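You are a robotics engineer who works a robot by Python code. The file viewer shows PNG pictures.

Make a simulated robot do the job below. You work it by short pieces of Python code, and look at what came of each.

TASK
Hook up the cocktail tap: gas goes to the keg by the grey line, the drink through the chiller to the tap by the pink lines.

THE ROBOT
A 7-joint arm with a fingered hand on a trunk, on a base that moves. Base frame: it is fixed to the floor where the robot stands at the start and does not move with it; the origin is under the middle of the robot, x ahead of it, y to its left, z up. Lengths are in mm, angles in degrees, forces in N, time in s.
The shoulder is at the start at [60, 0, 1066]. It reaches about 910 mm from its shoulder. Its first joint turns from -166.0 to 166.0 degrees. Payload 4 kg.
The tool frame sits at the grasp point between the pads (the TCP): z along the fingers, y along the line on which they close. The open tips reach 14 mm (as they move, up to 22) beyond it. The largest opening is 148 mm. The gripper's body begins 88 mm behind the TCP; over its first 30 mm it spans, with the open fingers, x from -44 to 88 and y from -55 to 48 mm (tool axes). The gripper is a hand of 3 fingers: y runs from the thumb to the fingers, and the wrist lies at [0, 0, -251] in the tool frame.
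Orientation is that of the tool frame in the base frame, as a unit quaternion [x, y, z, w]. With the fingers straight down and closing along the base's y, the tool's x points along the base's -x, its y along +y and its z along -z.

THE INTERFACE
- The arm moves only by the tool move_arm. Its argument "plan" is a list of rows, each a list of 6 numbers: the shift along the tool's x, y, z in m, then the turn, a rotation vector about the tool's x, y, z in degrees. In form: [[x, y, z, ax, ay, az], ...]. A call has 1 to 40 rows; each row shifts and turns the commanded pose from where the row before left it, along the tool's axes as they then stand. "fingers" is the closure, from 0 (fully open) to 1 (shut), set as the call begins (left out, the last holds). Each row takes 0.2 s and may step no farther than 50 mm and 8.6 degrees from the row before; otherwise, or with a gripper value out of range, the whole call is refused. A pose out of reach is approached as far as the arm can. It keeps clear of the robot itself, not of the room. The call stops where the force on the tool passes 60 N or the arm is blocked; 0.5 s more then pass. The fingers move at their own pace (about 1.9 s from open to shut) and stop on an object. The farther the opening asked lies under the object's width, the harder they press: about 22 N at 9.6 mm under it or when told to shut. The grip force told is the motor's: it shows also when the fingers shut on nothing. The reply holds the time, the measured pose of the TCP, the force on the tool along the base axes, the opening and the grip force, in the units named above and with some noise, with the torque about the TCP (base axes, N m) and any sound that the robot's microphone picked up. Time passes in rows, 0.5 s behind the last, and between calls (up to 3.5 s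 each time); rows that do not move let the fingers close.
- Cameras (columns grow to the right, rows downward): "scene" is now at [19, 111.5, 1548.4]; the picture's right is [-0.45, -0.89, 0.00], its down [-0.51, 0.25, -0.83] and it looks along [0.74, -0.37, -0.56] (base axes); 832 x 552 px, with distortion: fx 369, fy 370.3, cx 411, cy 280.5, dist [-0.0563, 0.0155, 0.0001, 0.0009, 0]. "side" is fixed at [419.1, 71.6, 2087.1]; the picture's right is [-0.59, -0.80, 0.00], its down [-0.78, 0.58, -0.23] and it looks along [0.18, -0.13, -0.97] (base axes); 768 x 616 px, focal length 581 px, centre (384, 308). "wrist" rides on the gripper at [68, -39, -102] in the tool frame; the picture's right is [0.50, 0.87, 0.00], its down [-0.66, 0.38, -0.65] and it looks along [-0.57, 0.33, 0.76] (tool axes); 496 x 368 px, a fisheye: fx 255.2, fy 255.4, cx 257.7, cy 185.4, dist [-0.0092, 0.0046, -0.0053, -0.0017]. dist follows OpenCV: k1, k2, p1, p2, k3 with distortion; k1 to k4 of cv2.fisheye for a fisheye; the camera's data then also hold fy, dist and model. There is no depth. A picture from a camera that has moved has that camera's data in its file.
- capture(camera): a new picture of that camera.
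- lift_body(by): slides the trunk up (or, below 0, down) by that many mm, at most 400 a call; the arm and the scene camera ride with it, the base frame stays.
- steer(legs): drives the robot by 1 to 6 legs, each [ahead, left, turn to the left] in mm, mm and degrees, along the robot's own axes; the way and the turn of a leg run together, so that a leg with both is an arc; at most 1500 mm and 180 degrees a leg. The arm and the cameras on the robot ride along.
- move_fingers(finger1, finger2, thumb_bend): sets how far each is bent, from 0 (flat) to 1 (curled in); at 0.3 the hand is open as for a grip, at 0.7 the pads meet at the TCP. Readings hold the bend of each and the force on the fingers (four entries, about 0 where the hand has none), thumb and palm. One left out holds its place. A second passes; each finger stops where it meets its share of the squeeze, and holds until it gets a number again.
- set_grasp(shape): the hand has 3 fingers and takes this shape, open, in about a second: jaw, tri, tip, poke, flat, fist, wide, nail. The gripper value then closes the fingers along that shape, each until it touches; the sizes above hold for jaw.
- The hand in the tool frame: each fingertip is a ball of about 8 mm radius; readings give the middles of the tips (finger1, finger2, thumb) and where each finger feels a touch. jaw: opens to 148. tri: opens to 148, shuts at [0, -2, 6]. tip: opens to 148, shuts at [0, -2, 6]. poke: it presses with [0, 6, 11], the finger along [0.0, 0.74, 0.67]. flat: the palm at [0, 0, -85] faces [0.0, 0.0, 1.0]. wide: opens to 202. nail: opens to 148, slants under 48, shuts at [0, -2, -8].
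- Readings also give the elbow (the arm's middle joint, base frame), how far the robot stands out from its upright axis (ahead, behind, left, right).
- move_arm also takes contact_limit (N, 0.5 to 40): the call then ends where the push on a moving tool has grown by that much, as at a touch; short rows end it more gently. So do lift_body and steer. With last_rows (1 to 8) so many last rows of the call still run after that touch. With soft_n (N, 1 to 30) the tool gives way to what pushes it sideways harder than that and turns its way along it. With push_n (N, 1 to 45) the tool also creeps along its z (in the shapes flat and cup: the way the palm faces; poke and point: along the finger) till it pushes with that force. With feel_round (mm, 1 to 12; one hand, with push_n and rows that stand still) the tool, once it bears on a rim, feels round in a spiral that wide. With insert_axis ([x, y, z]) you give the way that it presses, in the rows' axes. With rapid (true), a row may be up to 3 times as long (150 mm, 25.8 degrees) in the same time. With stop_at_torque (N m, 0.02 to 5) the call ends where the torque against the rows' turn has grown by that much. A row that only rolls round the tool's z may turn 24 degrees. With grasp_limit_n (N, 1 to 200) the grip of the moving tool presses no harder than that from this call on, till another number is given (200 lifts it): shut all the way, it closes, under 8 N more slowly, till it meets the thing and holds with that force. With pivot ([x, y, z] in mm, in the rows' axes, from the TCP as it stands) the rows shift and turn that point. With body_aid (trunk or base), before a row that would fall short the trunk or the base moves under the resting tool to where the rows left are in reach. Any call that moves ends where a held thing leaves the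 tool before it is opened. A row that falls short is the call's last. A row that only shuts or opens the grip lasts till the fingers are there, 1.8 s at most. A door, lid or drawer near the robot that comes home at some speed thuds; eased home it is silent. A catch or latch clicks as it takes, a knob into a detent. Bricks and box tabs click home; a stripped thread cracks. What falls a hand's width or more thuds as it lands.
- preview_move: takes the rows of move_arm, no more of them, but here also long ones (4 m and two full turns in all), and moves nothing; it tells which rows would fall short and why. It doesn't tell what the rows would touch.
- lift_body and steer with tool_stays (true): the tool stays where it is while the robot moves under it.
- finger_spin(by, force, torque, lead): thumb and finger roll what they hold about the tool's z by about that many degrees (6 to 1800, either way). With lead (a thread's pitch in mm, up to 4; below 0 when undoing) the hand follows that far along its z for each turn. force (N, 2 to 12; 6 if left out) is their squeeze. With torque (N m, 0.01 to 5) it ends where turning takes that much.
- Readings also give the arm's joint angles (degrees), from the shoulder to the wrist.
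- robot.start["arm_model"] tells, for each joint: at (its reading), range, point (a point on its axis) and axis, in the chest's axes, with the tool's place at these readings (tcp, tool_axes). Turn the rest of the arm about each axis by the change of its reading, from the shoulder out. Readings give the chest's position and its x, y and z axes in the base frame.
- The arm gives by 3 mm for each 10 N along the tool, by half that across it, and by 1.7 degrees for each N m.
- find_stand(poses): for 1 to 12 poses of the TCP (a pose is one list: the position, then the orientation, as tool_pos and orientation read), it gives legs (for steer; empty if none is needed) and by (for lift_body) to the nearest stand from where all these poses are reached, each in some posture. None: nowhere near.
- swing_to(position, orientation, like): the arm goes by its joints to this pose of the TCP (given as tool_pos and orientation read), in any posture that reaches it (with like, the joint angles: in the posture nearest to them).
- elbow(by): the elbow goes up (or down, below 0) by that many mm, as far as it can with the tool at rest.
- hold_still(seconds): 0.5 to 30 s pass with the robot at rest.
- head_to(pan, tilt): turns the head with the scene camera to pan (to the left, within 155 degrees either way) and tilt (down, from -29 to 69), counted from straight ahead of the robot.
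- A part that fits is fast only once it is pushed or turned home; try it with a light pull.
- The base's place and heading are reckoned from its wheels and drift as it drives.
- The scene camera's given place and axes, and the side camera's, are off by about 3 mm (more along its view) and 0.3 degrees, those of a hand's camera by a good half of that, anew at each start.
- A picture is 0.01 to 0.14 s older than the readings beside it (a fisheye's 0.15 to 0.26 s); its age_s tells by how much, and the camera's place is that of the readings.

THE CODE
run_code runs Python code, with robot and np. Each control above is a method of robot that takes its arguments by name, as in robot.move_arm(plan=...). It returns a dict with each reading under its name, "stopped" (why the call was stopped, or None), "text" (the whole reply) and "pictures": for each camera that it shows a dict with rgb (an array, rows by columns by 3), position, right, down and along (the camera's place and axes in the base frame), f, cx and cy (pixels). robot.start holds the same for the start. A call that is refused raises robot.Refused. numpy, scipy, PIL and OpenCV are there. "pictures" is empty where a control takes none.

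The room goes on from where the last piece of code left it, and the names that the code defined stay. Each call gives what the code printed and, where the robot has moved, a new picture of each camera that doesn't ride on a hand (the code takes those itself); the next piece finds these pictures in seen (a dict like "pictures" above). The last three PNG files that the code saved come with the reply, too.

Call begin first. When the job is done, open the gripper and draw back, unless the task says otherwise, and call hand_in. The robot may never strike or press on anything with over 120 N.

Request:
begin()

```text
The code runs in /workdir/runs/start0.
clock: 0.0
tool_pos: [213.2, -254.6, 1154.4]
orientation: [0.0, 1.0, 0.0, 0.0]
force: [-0.6, 0.5, 0.2]
ft_torque: [0.01, 0.01, 0.02]
opening: 148.0
gripper_force: 0.0
shape: jaw
bend: [0.3, 0.3, 0.3]
finger forces: [0.1, 0.0, 0.0, 0.0, 0.0, 0.1]
fingertips: [[70.6, 40.7, 5.9], [-71.3, 40.8, 5.5], [0.0, -81.5, 6.6]]
joint angles: [-16.1, -24.7, -53.7, 107.0, -19.7, 88.3, -124.3]
elbow: [-46.7, -63.9, 1379.3]
trunk travel left (down, up): [-501.0, 89.0]
robot x, y, heading: [-0.9, 3.6, -0.3]
stands out: [295.0, 285.0, 314.0, 346.0]
chest position: [0.1, 0.3, 1065.8]
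chest axes: [[1.0, 0.0, 0.0001], [0.0, 1.0, 0.0], [-0.0001, 0.0, 1.0]]
head pan, tilt: [-26.5, 34.4]
at 0 s; pictures: scene, side
```

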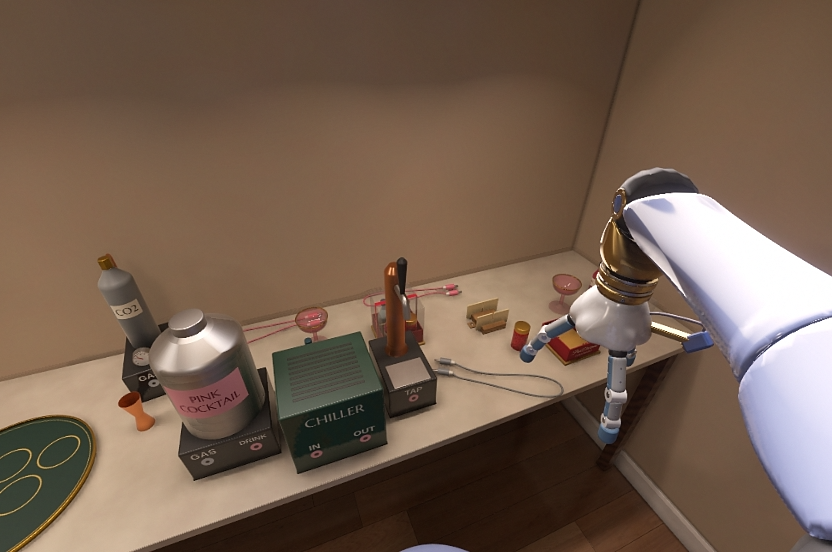

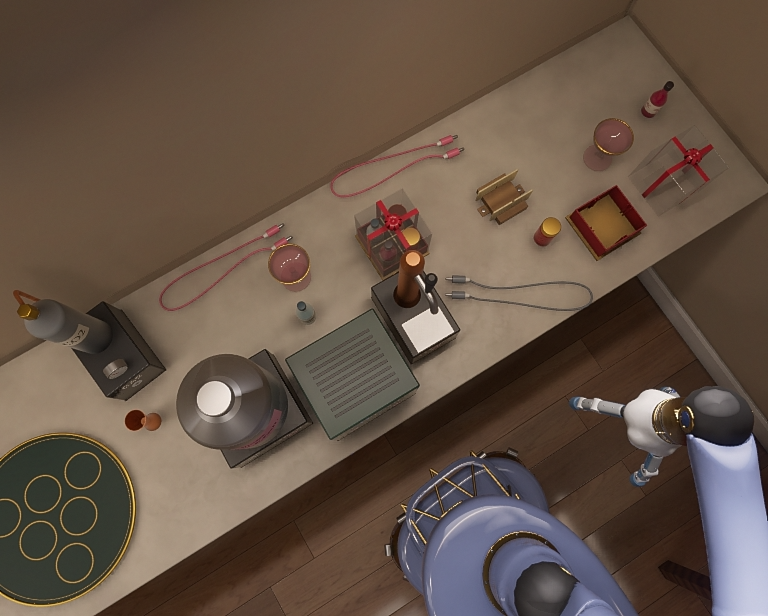

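```python
import numpy as np, cv2, json
from PIL import Image
s=robot.start
print(s.keys())
for k,v in s.items():
    if k not in('pictures','text'): print(k,v)
for c,p in s['pictures'].items():
    print(c,{k:(v if k!='rgb' else v.shape) for k,v in p.items()})
def crop(p,box,scale,name):
    im=Image.fromarray(p['rgb'] if isinstance(p,dict) else p).crop(box)
    im=im.resize((int(im.width*scale),int(im.height*scale)),Image.BICUBIC); im.save(name)
crop(s['pictures']['scene'],(80,230,620,500),2.8,'a.png')
crop(s['pictures']['side'],(0,100,620,500),2.4,'b.png')
```

```text
dict_keys(['stopped', 'text', 'clock', 'tool_pos', 'orientation', 'force', 'ft_torque', 'opening', 'gripper_force', 'shape', 'bend', 'finger forces', 'fingertips', 'joint angles', 'elbow', 'trunk travel left (down, up)', 'robot x, y, heading', 'stands out', 'chest position', 'chest axes', 'head pan, tilt', 'pictures', 'arm_model'])
stopped None
clock 0.0
tool_pos [213.2, -254.6, 1154.4]
orientation [0.0, 1.0, 0.0, 0.0]
force [-0.6, 0.5, 0.2]
ft_torque [0.01, 0.01, 0.02]
opening 148.0
gripper_force 0.0
shape jaw
bend [0.3, 0.3, 0.3]
finger forces [0.1, 0.0, 0.0, 0.0, 0.0, 0.1]
fingertips [[70.6, 40.7, 5.9], [-71.3, 40.8, 5.5], [0.0, -81.5, 6.6]]
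joint angles [-16.1, -24.7, -53.7, 107.0, -19.7, 88.3, -124.3]
elbow [-46.7, -63.9, 1379.3]
trunk travel left (down, up) [-501.0, 89.0]
robot x, y, heading [-0.9, 3.6, -0.3]
stands out [295.0, 285.0, 314.0, 346.0]
chest position [0.1, 0.3, 1065.8]
chest axes [[1.0, 0.0, 0.0001], [0.0, 1.0, 0.0], [-0.0001, 0.0, 1.0]]
head pan, tilt [-26.5, 34.4]
arm_model {'at': [-16.1, -24.71, -53.66, 107.02, -19.69, 88.35, -124.29], 'range': [[-164.0, 164.0], [-84.0, 118.0], [-147.0, 147.0], [2.0, 147.0], [-164.0, 164.0], [-115.0, 115.0], [-172.0, 172.0]], 'point': [[60.0, 0.0, -161.7], [60.1, 0.0, 0.2], [19.5, -11.7, 91.9], [-48.1, -61.8, 315.0], [31.2, -130.9, 346.4], [212.8, -254.8, 340.0], [212.8, -254.8, 270.0]], 'axis': [[-0.0001, 0.0, -1.0], [-0.2773, 0.9608, 0.0], [-0.4016, -0.1159, 0.9084], [0.5387, 0.7722, 0.3368], [0.8257, -0.5634, -0.029], [0.5636, 0.826, 0.0], [-0.0001, 0.0001, -1.0]], 'slides': [False, False, False, False, False, False, False], 'tcp': [212.8, -254.8, 89.3], 'tool_axes': [[-1.0, 0.0002, 0.0001], [0.0002, 1.0, 0.0001], [-0.0001, 0.0001, -1.0]]}
scene {'position': array([  19. ,  111.5, 1548.4]), 'right': array([-0.4462, -0.8949,  0.    ]), 'down': array([-0.5053,  0.252 , -0.8253]), 'along': array([ 0.7386, -0.3682, -0.5647]), 'f': 369.0, 'cx': 411.0, 'cy': 280.5, 'fy': 370.3, 'dist': array([-0.0563,  0.0155,  0.0001,  0.0009,  0.    ]), 'model': 'radial', 'age_s': 0.07, 'rgb': (552, 832, 3)}
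wrist {'position': array([ 143.2, -293.9, 1258.3]), 'right': array([-5.008e-01,  8.655e-01,  3.000e-04]), 'down': array([0.6553, 0.3788, 0.6535]), 'along': array([ 0.5655,  0.3275, -0.7569]), 'f': 255.2, 'cx': 257.7, 'cy': 185.4, 'fy': 255.4, 'dist': array([-0.0092,  0.0046, -0.0053, -0.0017]), 'model': 'fisheye', 'age_s': 0.242, 'rgb': (368, 496, 3)}
side {'position': array([ 419.1,   71.6, 2087.1]), 'right': array([-0.5935, -0.8048,  0.    ]), 'down': array([-0.7838,  0.578 , -0.227 ]), 'along': array([ 0.1827, -0.1347, -0.9739]), 'f': 580.9, 'cx': 384.0, 'cy': 308.0, 'age_s': 0.078, 'rgb': (616, 768, 3)}
at 0 s; pictures: a.png, b.png
```

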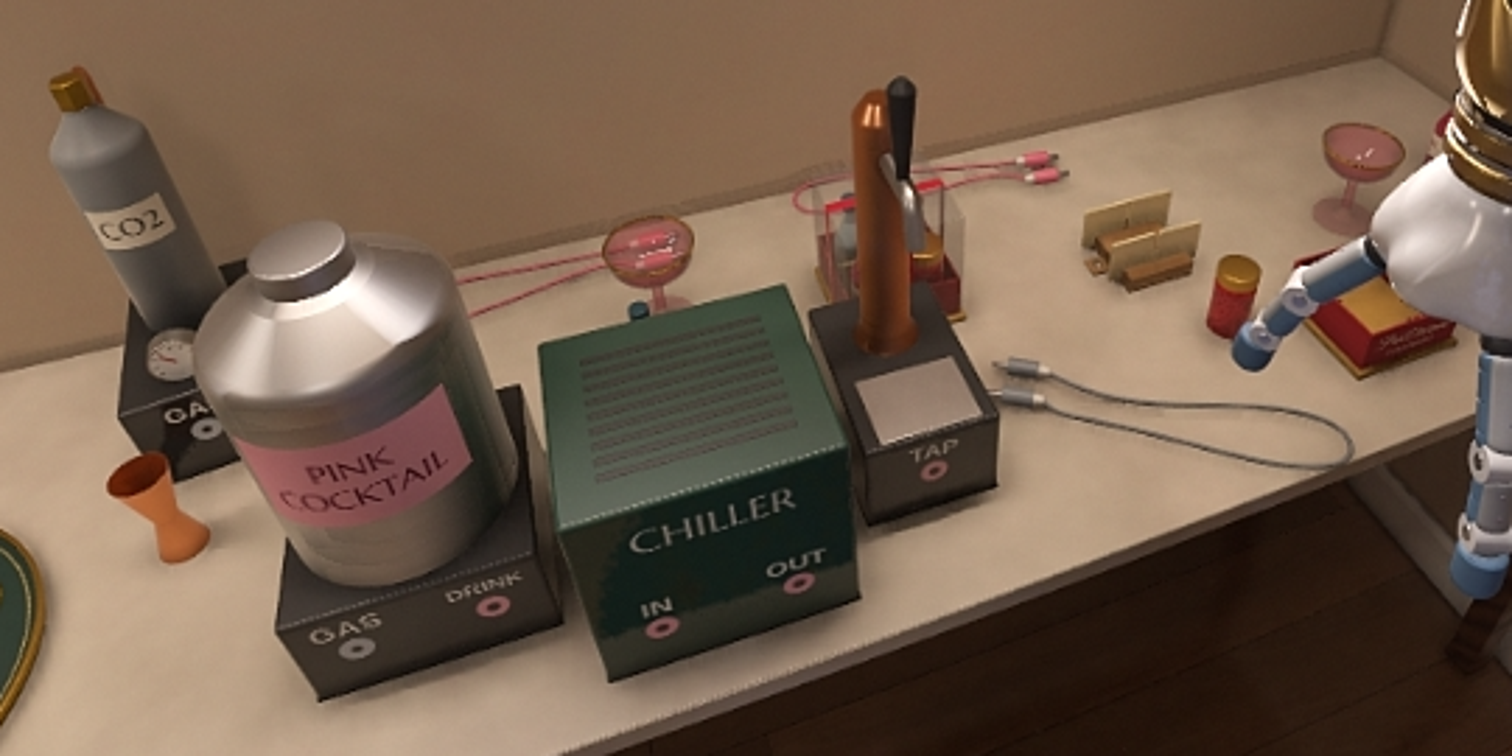

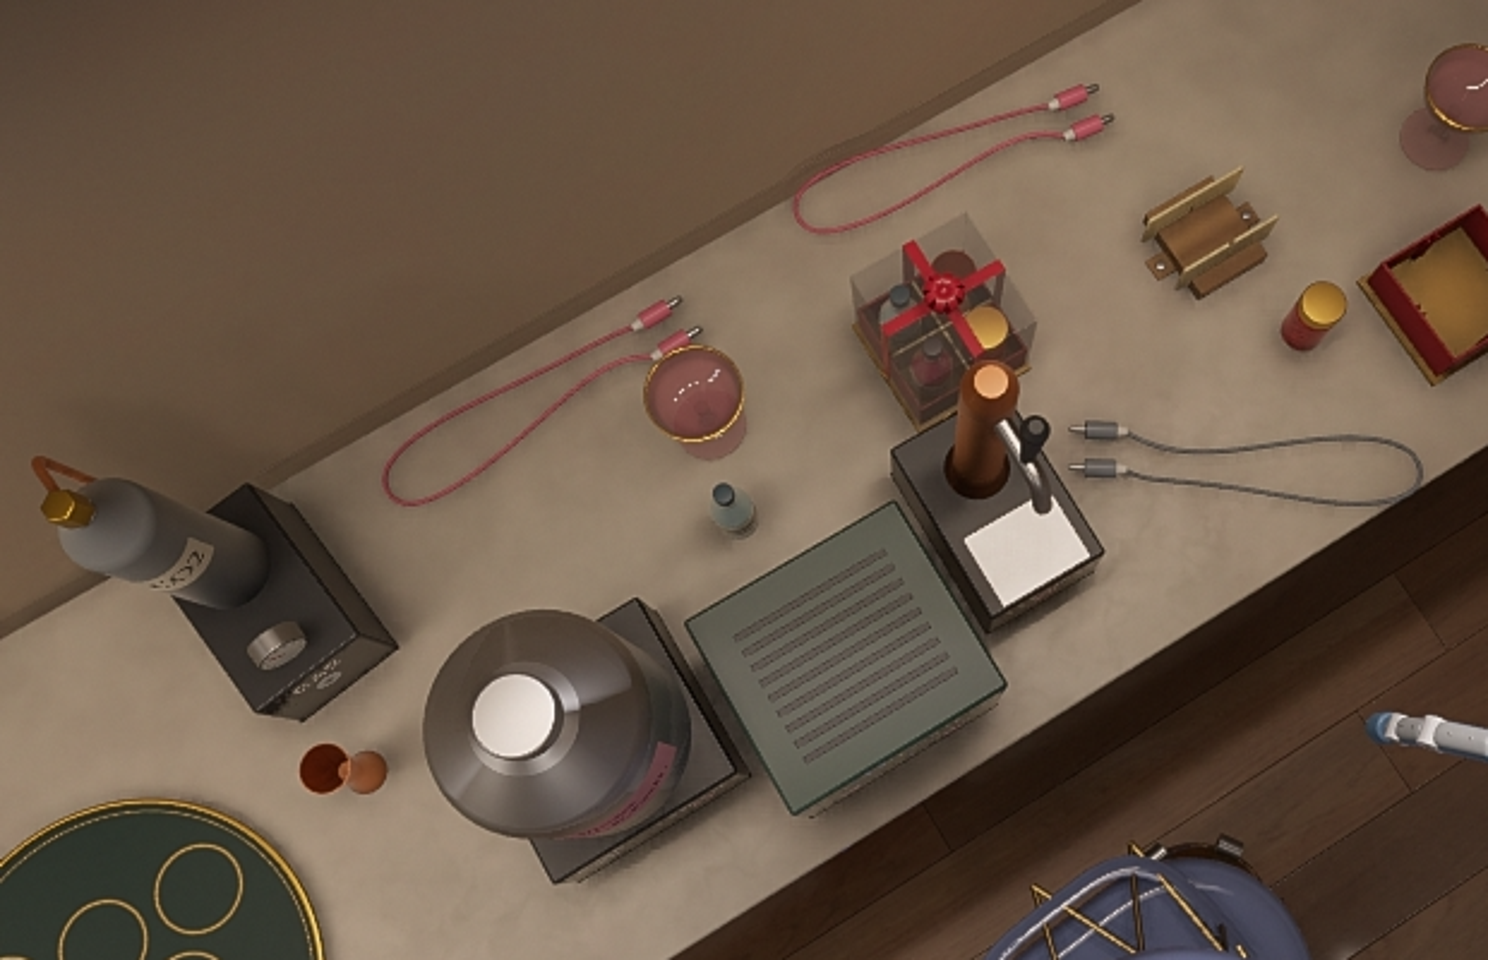

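```python
from scipy.spatial.transform import Rotation as Rot
np.set_printoptions(precision=1,suppress=True,linewidth=160)
def KD(p):
    return np.array([[p['f'],0,p['cx']],[0,p.get('fy',p['f']),p['cy']],[0,0,1.]]), np.array(p.get('dist',np.zeros(5)),float)
def Rc(p):
    M=np.array([p['right'],p['down'],p['along']],float).T
    u,_,vt=np.linalg.svd(M); return u@vt
def ray(p,uv):
    K,D=KD(p); a=np.array(uv,float).reshape(1,1,2)
    if p.get('model')=='fisheye': n=cv2.fisheye.undistortPoints(a,K,D).ravel()
    else: n=cv2.undistortPointsIter(a,K,D,None,None,(3,50,1e-9)).ravel()
    d=Rc(p)@np.array([n[0],n[1],1.]); return np.array(p['position'],float),d/np.linalg.norm(d)
def proj(p,X):
    K,D=KD(p); X=np.array(X,float).reshape(-1,3); c=(X-p['position'])@Rc(p)
    if p.get('model')=='fisheye': u=cv2.fisheye.projectPoints(c.reshape(-1,1,3),np.zeros(3),np.zeros(3),K,D)[0]
    else: u=cv2.projectPoints(c,np.zeros(3),np.zeros(3),K,D)[0]
    return u.reshape(-1,2).squeeze()
def onz(p,uv,z):
    o,d=ray(p,uv); return o+d*(z-o[2])/d[2]
def tri(*obs):
    A=np.zeros((3,3));b=np.zeros(3);rs=[ray(p,uv) for p,uv in obs]
    for o,d in rs:
        M=np.eye(3)-np.outer(d,d);A+=M;b+=M@o
    X=np.linalg.solve(A,b)
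    return X,np.array([np.linalg.norm(np.cross(X-o,d)) for o,d in rs])
sc0=s['pictures']['scene'];sd0=s['pictures']['side']
A=lambda x,y:(80+(x+.5)/2.8-.5,230+(y+.5)/2.8-.5)
B=lambda x,y:((x+.5)/2.4-.5,100+(y+.5)/2.4-.5)
for n,a,b in [('chil TFL',(558,529),(795,812)),('chil TFR',(846,442),(1006,685)),('chil TBL',(538,346),(686,621)),('chil TBR',(785,285),(894,502)),
 ('tap top',(873,97),(991,380)),('tap handle',(901,85),(1035,428)),('kegtop',(297,250),(513,714)),('keg base FL',(276,627),(555,881)),('tap FR',(998,415),(1103,551)),
 ('grey1',(1022,367),(1101,430)),('grey2',(1017,399),(1101,467)),('pinkR1',(1037,159),(1072,97)),('pinkR2',(1046,176),(1087,127)),('pinkL1',(652,241),(655,313)),('glass',(648,243),(694,394)),('gas top',(68,85),(66,507)),('jigger',(138,476),(323,768)),('gas sock',(206,428),(329,680)),('mini',(638,308),(723,493)),('gas FL',(119,413),(258,713))]:
    print(n,*tri((sc0,A(*a)),(sd0,B(*b))))
Image.fromarray(s['pictures']['wrist']['rgb']).resize((992,736)).save('w.png')
```

```text
chil TFL [486.  145.9 971.1] [0.1 0.1]
chil TFR [466.5 -47.1 974.7] [1. 1.]
chil TBL [661.1 129.9 969.8] [0.1 0.1]
chil TBR [640.4 -64.8 971.6] [1.9 1.9]
tap top [ 641.  -152.5 1129.2] [0.8 0.8]
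tap handle [ 585.5 -148.4 1170.5] [1.4 1.4]
kegtop [ 644.8  252.8 1124.8] [0.4 0.4]
keg base FL [564.6 345.6 879.6] [0.3 0.3]
tap FR [ 513.6 -198.8  875.4] [1.7 1.7]
grey1 [ 614.6 -287.7  794.9] [1.1 1.1]
grey2 [ 586.7 -266.5  787.7] [0.7 0.7]
pinkR1 [ 909.5 -483.2  795.4] [2.9 2.9]
pinkR2 [ 874.2 -474.9  794.9] [2.6 2.6]
pinkL1 [969.7  -9.2 793. ] [1.4 1.4]
glass [842.6  11.5 893.1] [1.7 1.7]
gas top [ 952.7  427.4 1129.4] [0.3 0.3]
jigger [761.8 454.7 873.2] [1.5 1.5]
gas sock [835.5 422.5 836.7] [1.1 1.1]
mini [751.1  42.7 896.7] [1.4 1.4]
gas FL [831.5 472.  884.6] [1.5 1.5]
at 0 s; pictures: w.png
```

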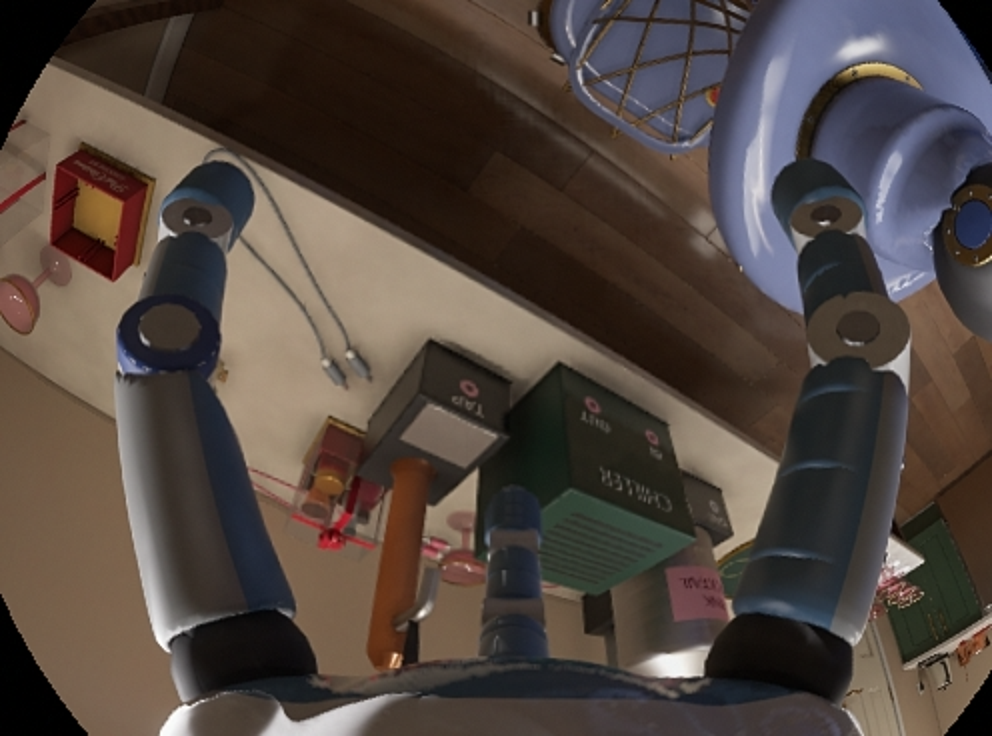

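```python
def ortho(p,z,xr,yr,res,name,grid=100):
    xs=np.arange(xr[1],xr[0],-res); ys=np.arange(yr[1],yr[0],-res)
    X,Y=np.meshgrid(xs,ys,indexing='ij')
    u=proj(p,np.stack([X.ravel(),Y.ravel(),np.full(X.size,z)],1)).reshape(X.shape+(2,)).astype(np.float32)
    im=cv2.remap(p['rgb'],u[...,0],u[...,1],cv2.INTER_CUBIC)
    im=np.ascontiguousarray(np.clip(255*(im/255.)**0.75,0,255).astype(np.uint8))
    for x in np.arange(np.ceil(xr[0]/grid)*grid,xr[1],grid):
        r=int(round((xr[1]-x)/res)); im[r:r+1,::4]=(0,255,255); cv2.putText(im,str(int(x)),(2,r-2),0,0.4,(255,255,0),1)
    for y in np.arange(np.ceil(yr[0]/grid)*grid,yr[1],grid):
        c=int(round((yr[1]-y)/res)); im[::4,c:c+1]=(0,255,255); cv2.putText(im,str(int(y)),(c+2,12),0,0.4,(255,255,0),1)
    Image.fromarray(im).save(name)
ortho(sd0,787,(200,1150),(-1050,800),1.2,'a.png')
tips={}
for b in [0.0,0.15,0.3,0.4,0.5,0.55,0.6,0.63,0.66,0.68,0.7]:
    r=robot.move_fingers(finger1=b,finger2=b,thumb_bend=b)
    r=robot.hold_still(seconds=0.5)
    tips[b]=r['fingertips']; print(b,r['bend'],r['fingertips'],r['opening'],r['finger forces'])
    if b==0.6:
        w=robot.capture(camera='wrist'); c=robot.capture(camera='scene')
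print(w['text'])
crop(w['pictures']['wrist'],(0,0,496,368),2,'w.png')
crop(c['pictures']['scene'],(480,160,760,480),3,'b.png')
```

```text
0.0 [0.0, 0.0, 0.0] [[97.6, 57.6, -14.4], [-97.7, 56.4, -13.7], [-0.5, -111.0, -14.0]] 179.0 [0.0, 0.0, 0.0, 0.0, 0.1, 0.1]
0.15 [0.15, 0.15, 0.11] [[86.2, 50.0, -3.5], [-85.4, 50.3, -3.1], [0.0, -98.7, -3.1]] 156.7 [0.0, 0.0, 0.1, 0.0, 0.0, 0.1]
0.3 [0.3, 0.3, 0.3] [[71.4, 40.8, 5.3], [-71.3, 40.6, 6.0], [0.7, -82.3, 6.2]] 126.5 [0.1, 0.0, 0.1, 0.0, 0.0, 0.0]
0.4 [0.4, 0.4, 0.38] [[55.0, 32.4, 6.9], [-55.5, 31.8, 6.0], [0.3, -65.2, 6.2]] 96.3 [0.0, 0.0, 0.0, 0.1, 0.0, 0.0]
0.5 [0.5, 0.5, 0.5] [[38.5, 21.4, 5.7], [-38.9, 22.5, 5.9], [0.2, -45.1, 6.0]] 63.2 [0.1, 0.0, 0.0, 0.1, 0.0, 0.0]
0.55 [0.55, 0.55, 0.55] [[30.7, 17.3, 6.2], [-31.5, 17.7, 5.6], [-0.2, -35.9, 5.7]] 47.1 [0.1, 0.0, 0.1, 0.1, 0.1, 0.1]
0.6 [0.6, 0.6, 0.6] [[23.3, 13.4, 5.4], [-23.6, 14.0, 6.5], [-0.2, -26.6, 6.5]] 31.1 [0.0, 0.1, 0.0, 0.0, 0.1, 0.0]
0.63 [0.63, 0.63, 0.63] [[17.8, 9.5, 6.4], [-18.1, 9.5, 6.2], [0.4, -20.6, 5.6]] 20.7 [0.0, 0.0, 0.0, 0.0, 0.0, 0.1]
0.66 [0.66, 0.66, 0.66] [[13.1, 7.5, 6.4], [-13.3, 8.2, 6.2], [0.1, -15.7, 5.9]] 11.6 [0.0, 0.1, 0.0, 0.0, 0.0, 0.1]
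0.68 [0.68, 0.68, 0.68] [[10.1, 5.8, 5.8], [-9.9, 6.6, 6.2], [0.2, -11.4, 6.1]] 5.2 [0.1, 0.0, 0.0, 0.1, 0.0, 0.1]
0.7 [0.7, 0.7, 0.7] [[7.8, 3.3, 6.2], [-7.9, 3.7, 5.7], [-0.2, -8.5, 5.3]] 0.0 [0.0, 0.1, 0.0, 0.0, 0.0, 0.0]
taken
at 16 s; pictures: scene, side, a.png, w.png, b.png
```

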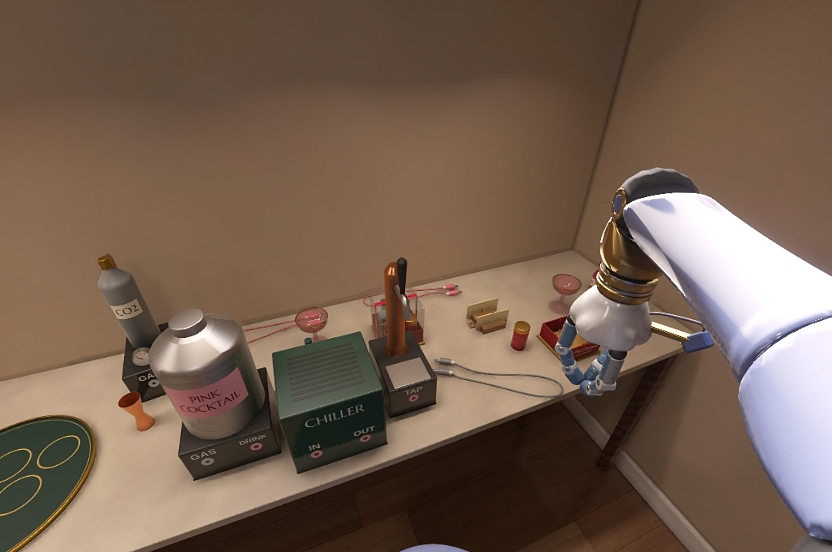

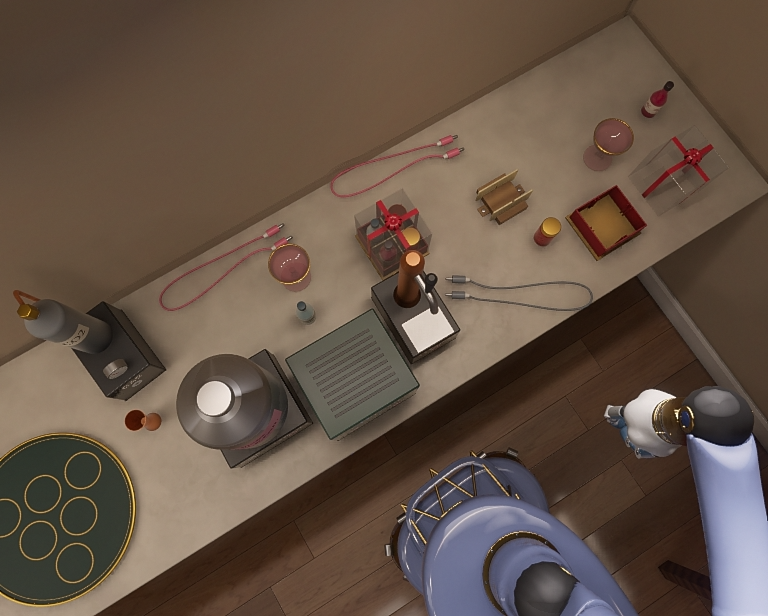

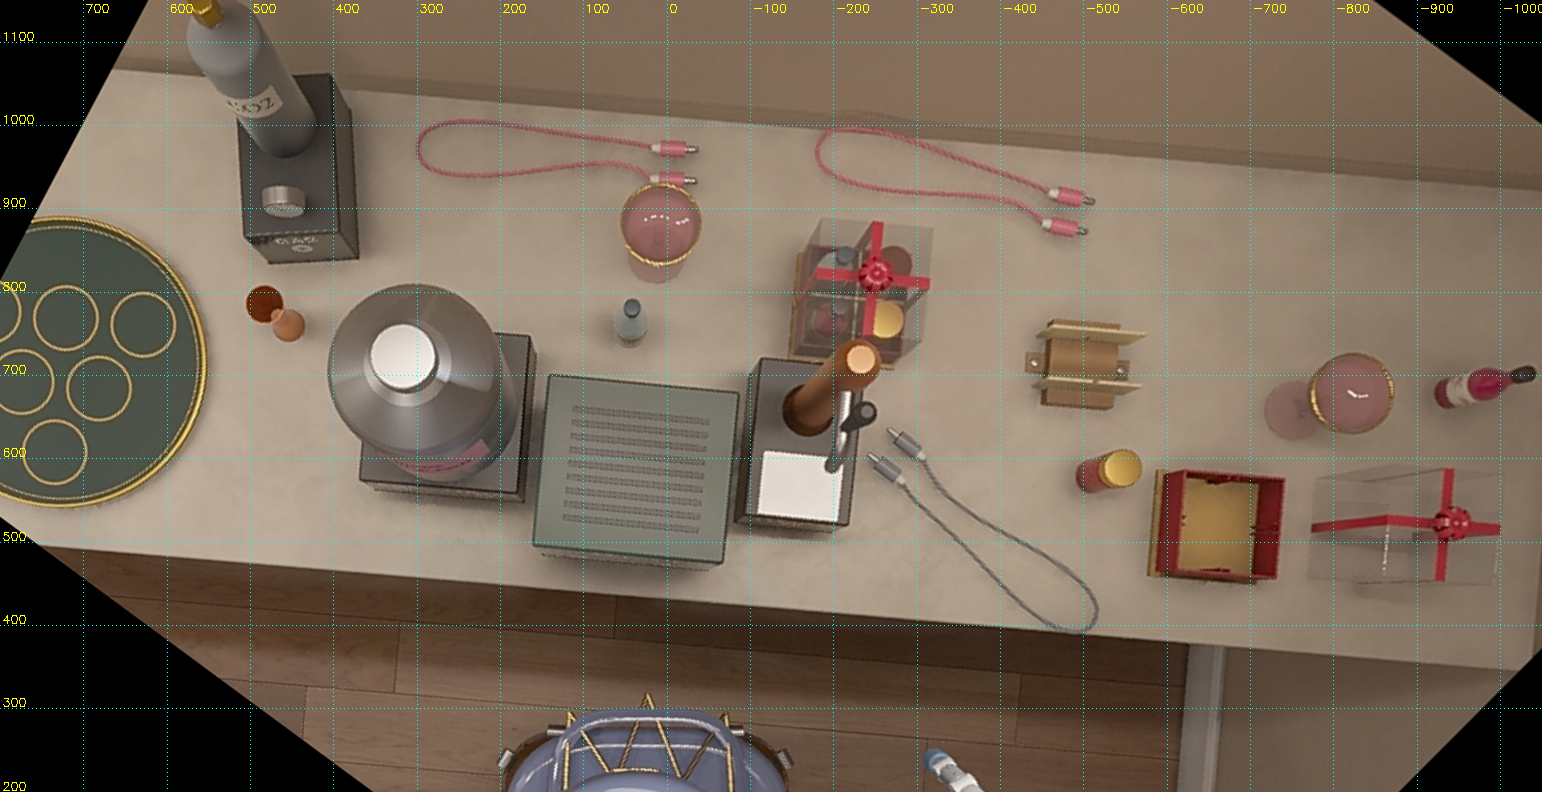

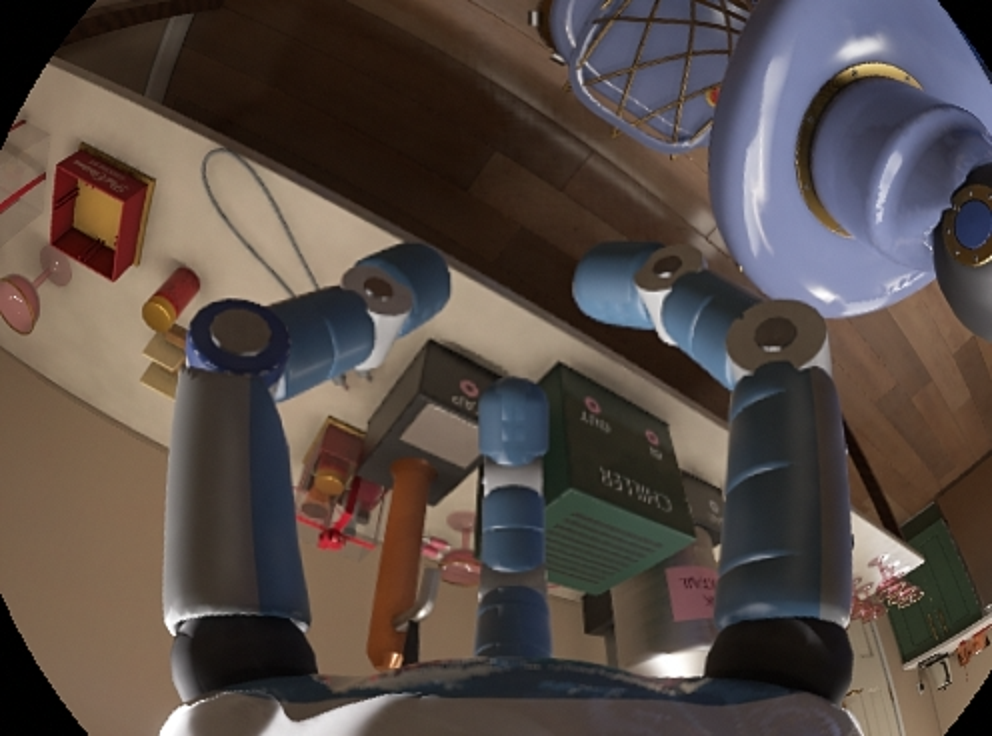

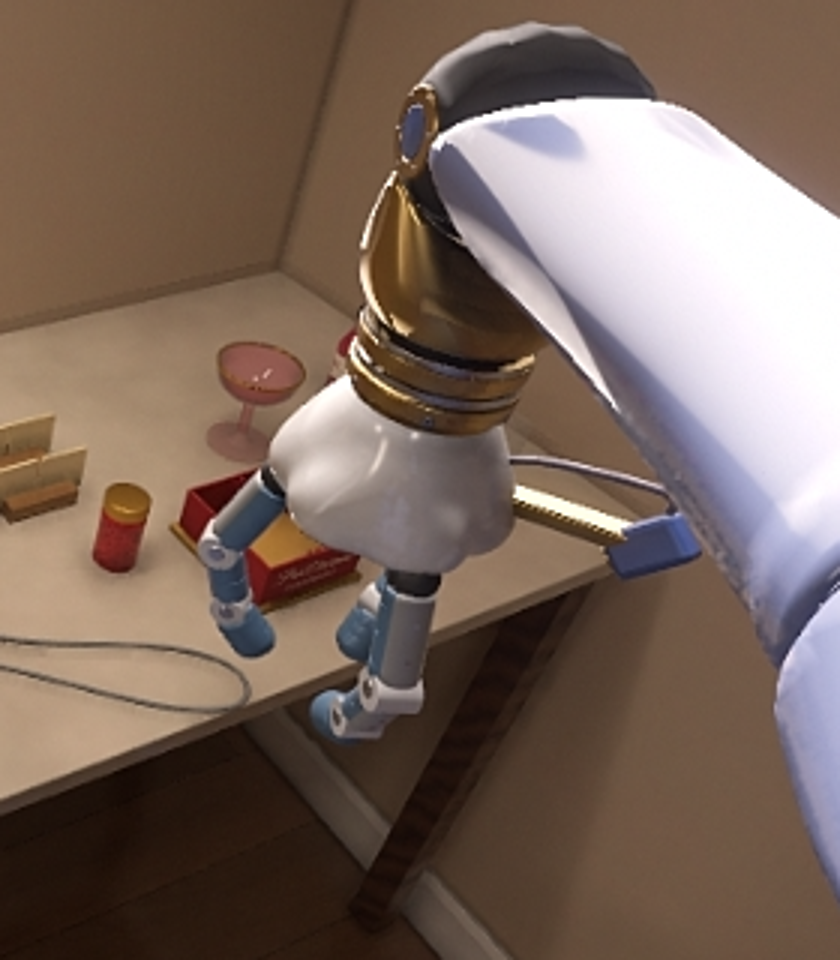

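```python
last=r
def pose(r=None):
    r=r or last
    return np.array(r['tool_pos'],float), Rot.from_quat(r['orientation']).as_matrix()
def totool(p,r):
    P,R=pose(r); q=dict(p); q['position']=R.T@(p['position']-P)
    for k in('right','down','along'): q[k]=R.T@p[k]
    return q
wt=totool(w['pictures']['wrist'],w)
print(wt['position'],wt['right'].round(3).tolist(),wt['down'].round(3).tolist(),wt['along'].round(3).tolist())
def onplane(p,uv,P0,n):
    o,d=ray(p,uv); n=np.array(n,float); return o+d*((np.array(P0)-o)@n)/(d@n)
for n,uv in [('PIP',(240,330)),('DIP',(378,287))]:
    print(n,onplane(wt,np.array(uv)/2,[8,0,0],[1,0,0]))
for n,uv in [('PIP open',(169,326)),('DIP open',(197,215))]:
    print(n,onplane(wt,np.array(uv)/2,[8,0,0],[1,0,0]))
print('base',onplane(wt,np.array((240,650))/2,[0,0,0],[1,0,0]))
print(proj(wt,tips[0.6])*2)
ims=[]
for tb in [0.64,0.8,1.0]:
    r=robot.move_fingers(finger1=0.55,finger2=0.55,thumb_bend=tb); r=robot.hold_still(seconds=0.7)
    print(tb,r['bend'],r['fingertips'])
    w2=robot.capture(camera='wrist'); ims.append(w2['pictures']['wrist']['rgb'])
Image.fromarray(np.hstack(ims)).save('w.png')
last=robot.set_grasp(shape='jaw')
```

```text
Traceback (most recent call last):
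  File "code4", line 10, in <module>
    wt=totool(w['pictures']['wrist'],w)
  File "code4", line 7, in totool
    P,R=pose(r); q=dict(p); q['position']=R.T@(p['position']-P)
        ~~~~^^^
  File "code4", line 5, in pose
    return np.array(r['tool_pos'],float), Rot.from_quat(r['orientation']).as_matrix()
                    ~^^^^^^^^^^^^
KeyError: 'tool_pos'
at 16 s; pictures: none, as the robot has not moved
```

```python
print(w.keys())
wt=totool(w['pictures']['wrist'],r)
print(wt['position'],wt['right'].round(3).tolist(),wt['down'].round(3).tolist(),wt['along'].round(3).tolist())
def onplane(p,uv,P0,n):
    o,d=ray(p,uv); n=np.array(n,float); return o+d*((np.array(P0)-o)@n)/(d@n)
for n,uv in [('PIP',(240,330)),('DIP',(378,287))]:
    print(n,onplane(wt,np.array(uv)/2,[8,0,0],[1,0,0]))
for n,uv in [('PIP open',(169,326)),('DIP open',(197,215))]:
    print(n,onplane(wt,np.array(uv)/2,[8,0,0],[1,0,0]))
print('base',onplane(wt,np.array((240,650))/2,[0,0,0],[1,0,0]))
print(proj(wt,tips[0.6])*2)
ims=[]
for tb in [0.64,0.8,1.0]:
    r=robot.move_fingers(finger1=0.55,finger2=0.55,thumb_bend=tb); r=robot.hold_still(seconds=0.7)
    print(tb,r['bend'],r['fingertips'])
    w2=robot.capture(camera='wrist'); ims.append(w2['pictures']['wrist']['rgb'])
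Image.fromarray(np.hstack(ims)).save('w.png')
last=robot.set_grasp(shape='jaw')
```

```text
dict_keys(['stopped', 'text', 'taken', 'pictures'])
[  70.1  -39.3 -103.9] [0.501, 0.866, -0.0] [-0.655, 0.379, -0.654] [-0.566, 0.328, 0.757]
PIP [  8.  -56.8 -41.3]
DIP [  8.  -37.  -13.1]
PIP open [  8.  -67.9 -47.2]
DIP open [  8.  -80.3 -15.6]
base [  0.  -39.4 -88.2]
[[603.1 288.4]
 [512.7 402.1]
 [420.4 287.4]]
0.64 [0.55, 0.55, 0.64] [[31.1, 18.0, 5.3], [-31.0, 18.2, 6.1], [-0.5, -19.8, 5.4]]
0.8 [0.55, 0.55, 0.82] [[31.1, 18.0, 5.3], [-31.0, 18.2, 6.1], [0.0, 12.0, -14.4]]
1.0 [0.55, 0.55, 1.0] [[31.1, 18.0, 5.3], [-31.0, 18.2, 6.1], [0.6, 27.2, -41.8]]
at 23 s; pictures: scene, side, w.png
```

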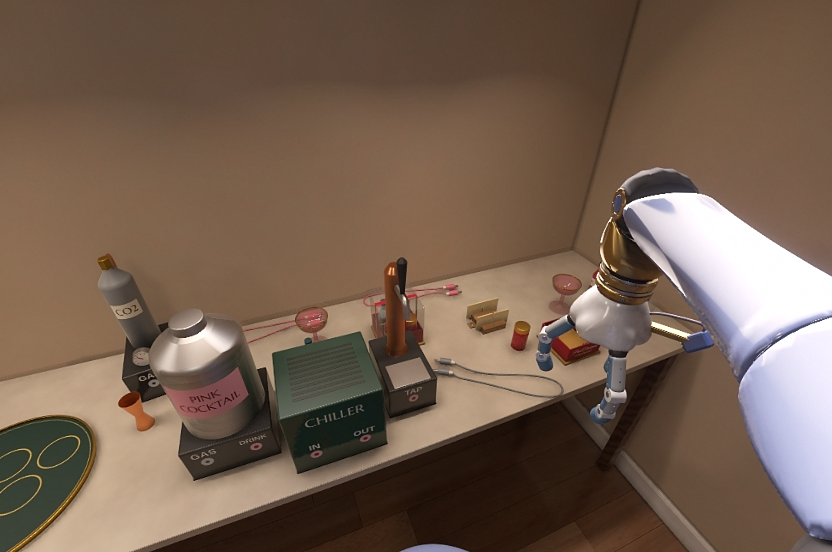

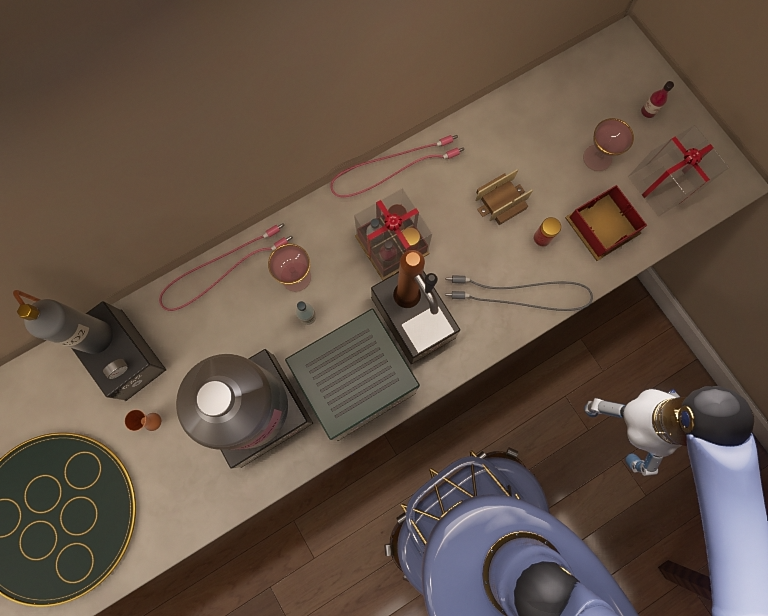

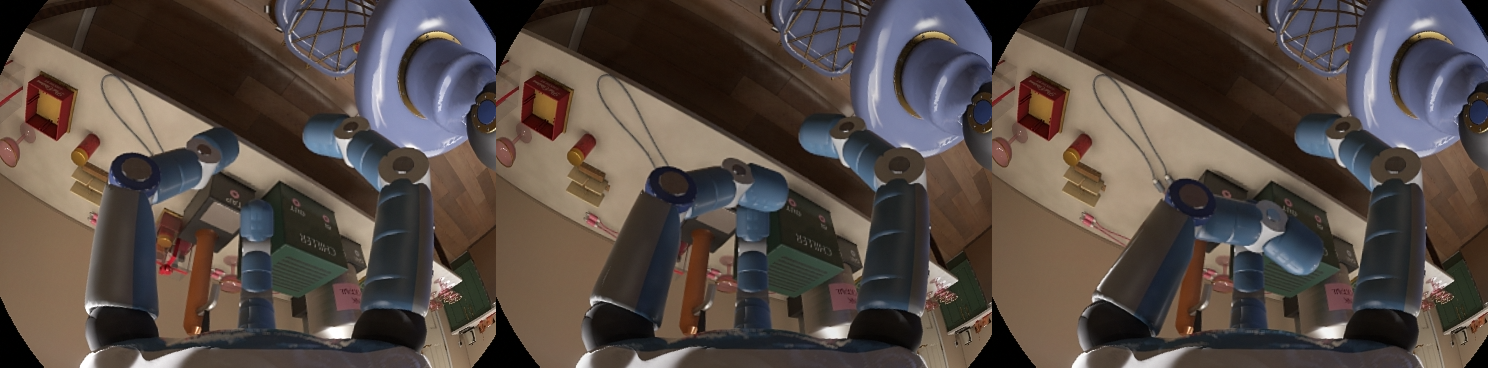

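```python
from scipy.spatial.transform import Slerp
Z=np.array([0,0,1.])
def unit(v): v=np.array(v,float); return v/np.linalg.norm(v)
def Rp(yaw,th,roll=0):
    a=np.array([np.cos(np.radians(yaw)),np.sin(np.radians(yaw)),0]); t=np.radians(th)
    z=a*np.sin(t)-Z*np.cos(t); y=-(a*np.cos(t)+Z*np.sin(t)); R=np.array([np.cross(y,z),y,z]).T
    return Rot.from_rotvec(a*np.radians(roll)).as_matrix()@R
def rows_to(P0,R0,P1,R1,step=30,ang=6,nmin=1):
    rv=Rot.from_matrix(R0.T@R1).as_rotvec(); d=np.array(P1,float)-P0
    n=int(max(nmin,np.ceil(np.linalg.norm(d)/step),np.ceil(np.degrees(np.linalg.norm(rv))/ang)))
    rows=[];R=R0
    for i in range(n):
        rows.append([float(x) for x in list(R.T@d/n/1000)+list(np.degrees(rv/n))]); R=R@Rot.from_rotvec(rv/n).as_matrix()
    return rows
def st(r,tag=''):
    global last
    last=r
    print(tag,'P',r['tool_pos'],'F',r['force'],'T',r['ft_torque'],'ff',r['finger forces'],'stop',r['stopped'])
    return r
def go(P=None,R=None,d=None,step=30,ang=6,tag='go',**kw):
    P0,R0=pose()
    if P is None: P=P0.copy()
    if d is not None: P=np.array(P,float)+d
    if R is None: R=R0
    rows=rows_to(P0,R0,P,R,step,ang)
    for i in range(0,len(rows),40):
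        r=robot.move_arm(plan=rows[i:i+40],**kw)
        if r['stopped']: break
    st(r,tag)
    e=np.linalg.norm(np.array(r['tool_pos'])-P); ea=np.degrees(Rot.from_matrix(pose()[1].T@R).magnitude())
    if e>3 or ea>1.5: print('   OFF by',round(e,1),'mm',round(ea,1),'deg', r['text'][-300:])
    return r
def prev(P,R):
    P0,R0=pose(); r=robot.preview_move(plan=rows_to(P0,R0,P,R,60,12)); print(r['text']); return r
def cap(c='wrist'):
    return robot.capture(camera=c)['pictures'][c]
def show(p,name='w.png',box=None,scale=2.5,g=0.8,marks=None,grid=0):
    im=p['rgb']; box=box or (0,0,im.shape[1],im.shape[0]); box=[int(round(b)) for b in box]
    I=Image.fromarray(np.clip(255*(im/255.)**g,0,255).astype(np.uint8)).crop(box)
    I=np.array(I.resize((int(I.width*scale),int(I.height*scale)),Image.BICUBIC))
    f=lambda u:(int(round((u[0]-box[0]+.5)*scale-.5)),int(round((u[1]-box[1]+.5)*scale-.5)))
    if grid:
        for x in range(-(-box[0]//grid)*grid,box[2],grid):
            c=f((x,0))[0]; cv2.line(I,(c,0),(c,8),(255,255,0),1); cv2.putText(I,str(x),(c+2,20),0,0.4,(255,255,0),1)
        for y in range(-(-box[1]//grid)*grid,box[3],grid):
            c=f((0,y))[1]; cv2.line(I,(0,c),(8,c),(255,255,0),1); cv2.putText(I,str(y),(10,c+4),0,0.4,(255,255,0),1)
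    if marks is not None:
        for u in np.array(marks).reshape(-1,2): cv2.drawMarker(I,f(u),(0,255,0),cv2.MARKER_CROSS,7,1)
    if name: Image.fromarray(I).save(name)
    return I
prev([560,-300,920],Rp(53,40))
r=robot.find_stand(poses=[[560,-300,920]+Rot.from_matrix(Rp(53,40)).as_quat().tolist()]);print(r['text'])
print(Rot.from_matrix(pose()[1].T@Rp(53,40)).as_rotvec(degrees=True))
```

```text
would fall short: row 9, 10, 11, 12, 13 (row 9: joint 2, 7 at its end (1 is at the shoulder); short by 21.0 mm and 8.0 degrees; another posture of the arm reaches the last pose; with body_aid the robot looks for a place from which the rows are in reach)
fingertips at the last pose, as now bent (base frame): [[599.0, -364.0, 889.0], [487.0, -280.0, 889.0], [599.0, -247.0, 968.0]]
legs: [[75.0, -75.0, 0.0]]
by: 0.0
[  16.5  -49.4 -135.7]
at 23 s; pictures: scene, side
```

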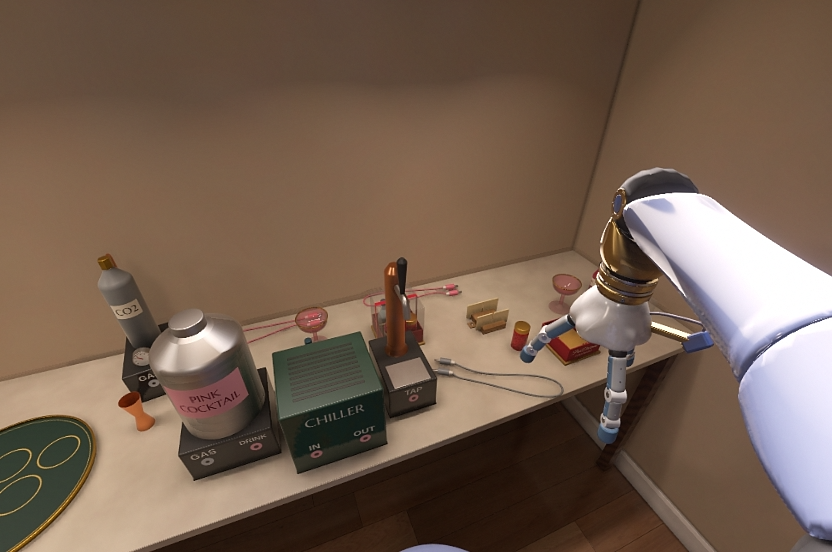

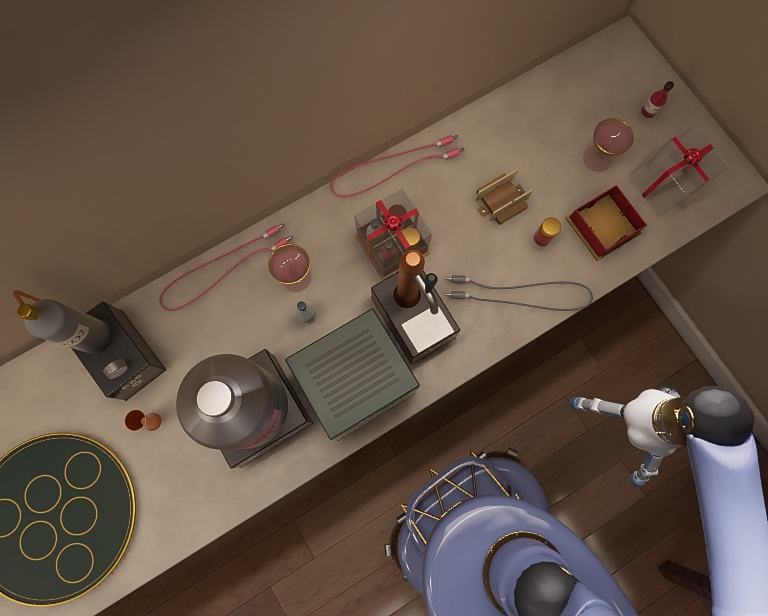

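```python
from scipy.optimize import least_squares
am=s['arm_model']; q0=np.array(am['at']); PT=np.array(am['point']); AX=np.array([unit(a) for a in am['axis']]); RNG=np.array(am['range'])
TA=np.array(am['tool_axes']).T
def chest(r=None):
    r=r or last
    return np.array(r['chest position'],float), np.array(r['chest axes'],float).T
def fk(q,ch=None):
    C,CR=ch or chest()
    R=np.eye(3);t=np.zeros(3);pts=[]
    for i in range(7):
        pts.append(R@PT[i]+t)
        Ri=Rot.from_rotvec(AX[i]*np.radians(q[i]-q0[i])).as_matrix()
        t=R@(PT[i]-Ri@PT[i])+t; R=R@Ri
    return CR@(R@np.array(am['tcp'])+t)+C, CR@R@TA, np.array(pts)@CR.T+C
def ik(P,R,qi,ch=None,w=0.02):
    def f(q):
        p,r,_=fk(q,ch)
        return np.r_[p-P,300*Rot.from_matrix(r@R.T).as_rotvec(),w*(q-qi)]
    o=least_squares(f,np.clip(qi,RNG[:,0]+1,RNG[:,1]-1),bounds=(RNG[:,0],RNG[:,1]))
    return o.x,np.linalg.norm(o.fun[:6])
def mkch(x,y,h,z): return (np.array([x,y,z],float),Rot.from_euler('z',h,degrees=True).as_matrix())
def iks(P,R,ch=None,n=14):
    rg=np.random.default_rng(0);out=[]
    for i in range(n):
        q,e=ik(np.array(P,float),R,rg.uniform(RNG[:,0]*.6,RNG[:,1]*.6),ch)
        if e<2: out.append((np.min(np.minimum(q-RNG[:,0],RNG[:,1]-q)),q))
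    out.sort(key=lambda a:-a[0])
    for m,q in out[:7]: print(round(m),q,'elbow',fk(q,ch)[2][3])
    return out
print(fk(np.array(last['joint angles']))[:2]); print(fk(np.zeros(7)))
o=iks([560,-300,920],Rp(53,40))
print(); o=iks([450,0,840],Rp(-5,50),mkch(-200,0,0,1066))
```

```text
(array([ 212.9, -254.9, 1155.1]), array([[-1.,  0.,  0.],
       [ 0.,  1., -0.],
       [-0., -0., -1.]]))
(array([  60. ,    0.2, 1976.7]), array([[ 0., -1., -0.],
       [ 1.,  0., -0.],
       [ 0., -0.,  1.]]), array([[  60.1,    0.3,  904.1],
       [  60.2,    0.3, 1066. ],
       [  60.1,    0.3, 1167. ],
       [  96.6,    0.3, 1402.6],
       [  60. ,    0.2, 1506.1],
       [  60. ,    0.2, 1726. ],
       [  60. ,    0.2, 1796. ]]))
49 [68.4 59.7 42.5 67.2  4.5 65.5 82.8] elbow [ 195.1 -273.5 1212.5]
49 [ 74.4  66.2  58.3  67.2 -12.2  66.1  92.3] elbow [ 175.1 -295.4 1184.5]
48 [62.2 55.9 29.2 67.2 17.3 66.8 75.6] elbow [ 214.3 -253.8 1228.2]
48 [60.8 55.3 26.3 67.2 19.9 67.2 74.2] elbow [ 218.5 -249.6 1230.7]
45 [53.7 53.3 12.8 67.2 31.4 70.  68.1] elbow [ 238.9 -229.6 1238.8]
44 [51.4 52.9  8.4 67.2 34.9 71.  66.3] elbow [ 245.6 -223.1 1240.2]
35 [  35.9   54.2  -20.2   67.2 -123.7  -80.3 -123.1] elbow [ 290.1 -182.  1235.1]

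29 [ 52.1  81.1  72.8 117.7  36.  -62.   92.4] elbow [  92.9 -242.2 1108. ]
29 [ -44.7   58.9  -52.2  117.7  -28.   -36.5 -114.3] elbow [  93.3  190.5 1221.1]
29 [ 41.6  60.9  54.7 117.7  36.  -48.2 115.4] elbow [ 107.3 -179.9 1211.7]
29 [ -34.1   50.1  -38.   117.7  -17.7  -31.4 -135.4] elbow [ 101.9  136.3 1260.1]
29 [ -45.1   59.3  -52.7  117.7  -28.3  -36.7 -113.5] elbow [  92.9  192.5 1219.2]
29 [ 42.7  62.2  56.2 117.7  36.3 -49.1 113.6] elbow [ 106.5 -185.8 1205.5]
26 [ 19.7  45.6  26.2 117.7  26.4 -35.3 146.2] elbow [ 113.6  -73.6 1278.2]
at 23 s; pictures: none, as the robot has not moved
```

```python
Rz=lambda a:Rot.from_euler('z',a,degrees=True).as_matrix()
def Rg(yaw,th,roll=0): return Rp(yaw,th,roll)@Rz(-120)
o=iks([560,-300,920],Rg(53,40))
print(); o=iks([450,0,840],Rg(-5,50),mkch(-200,0,0,1066))
prev([480,-340,1050],Rg(53,30))
```

```text
49 [ 72.   63.1  51.4  67.2  -4.7  65.5 -32. ] elbow [ 183.4 -286.1 1198.2]
49 [ 68.1  59.5  41.9  67.2   5.1  65.5 -37.6] elbow [ 196.  -272.6 1213.4]
49 [ 73.3  64.7  55.   67.2  -8.6  65.8 -29.7] elbow [ 178.9 -291.1 1191.2]
49 [ 63.3  56.5  31.6  67.2  15.1  66.4 -43.2] elbow [ 210.8 -257.3 1226. ]
47 [ 76.7  70.4  66.5  67.2 -21.5  67.5 -22.5] elbow [ 166.5 -305.5 1165.3]
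46 [ 55.9  53.7  16.8  67.2  28.   69.  -50.2] elbow [ 232.8 -235.5 1237. ]
32 [  42.    52.9   -8.8   67.2 -132.   -76.1  120.2] elbow [ 272.2 -198.2 1240.1]

29 [ 38.6  57.4  50.3 117.7  35.2 -45.5   0.3] elbow [ 109.2 -162.7 1227.9]
29 [ -1.5  42.    1.1 117.7  12.1 -30.1  53.6] elbow [ 112.4    7.4 1291.8]
29 [-24.8  45.8 -26.6 117.7  -8.5 -29.5  88.4] elbow [ 106.4   96.  1277.7]
29 [-20.4  44.4 -21.3 117.7  -4.3 -29.1  81.3] elbow [ 108.    78.3 1283.1]
29 [ 20.1  45.8  26.7 117.7  26.7 -35.5  25.7] elbow [ 113.6  -75.4 1277.6]
29 [ 22.4  46.7  29.5 117.7  27.9 -36.4  22.8] elbow [ 113.4  -84.9 1274.1]
29 [ 12.4  43.6  17.5 117.7  22.  -33.   35.5] elbow [ 113.7  -44.6 1286. ]
every row is in reach
fingertips at the last pose, as now bent (base frame): [[524.0, -282.0, 1086.0], [517.0, -408.0, 1025.0], [404.0, -323.0, 1025.0]]
at 23 s; pictures: scene, side
```

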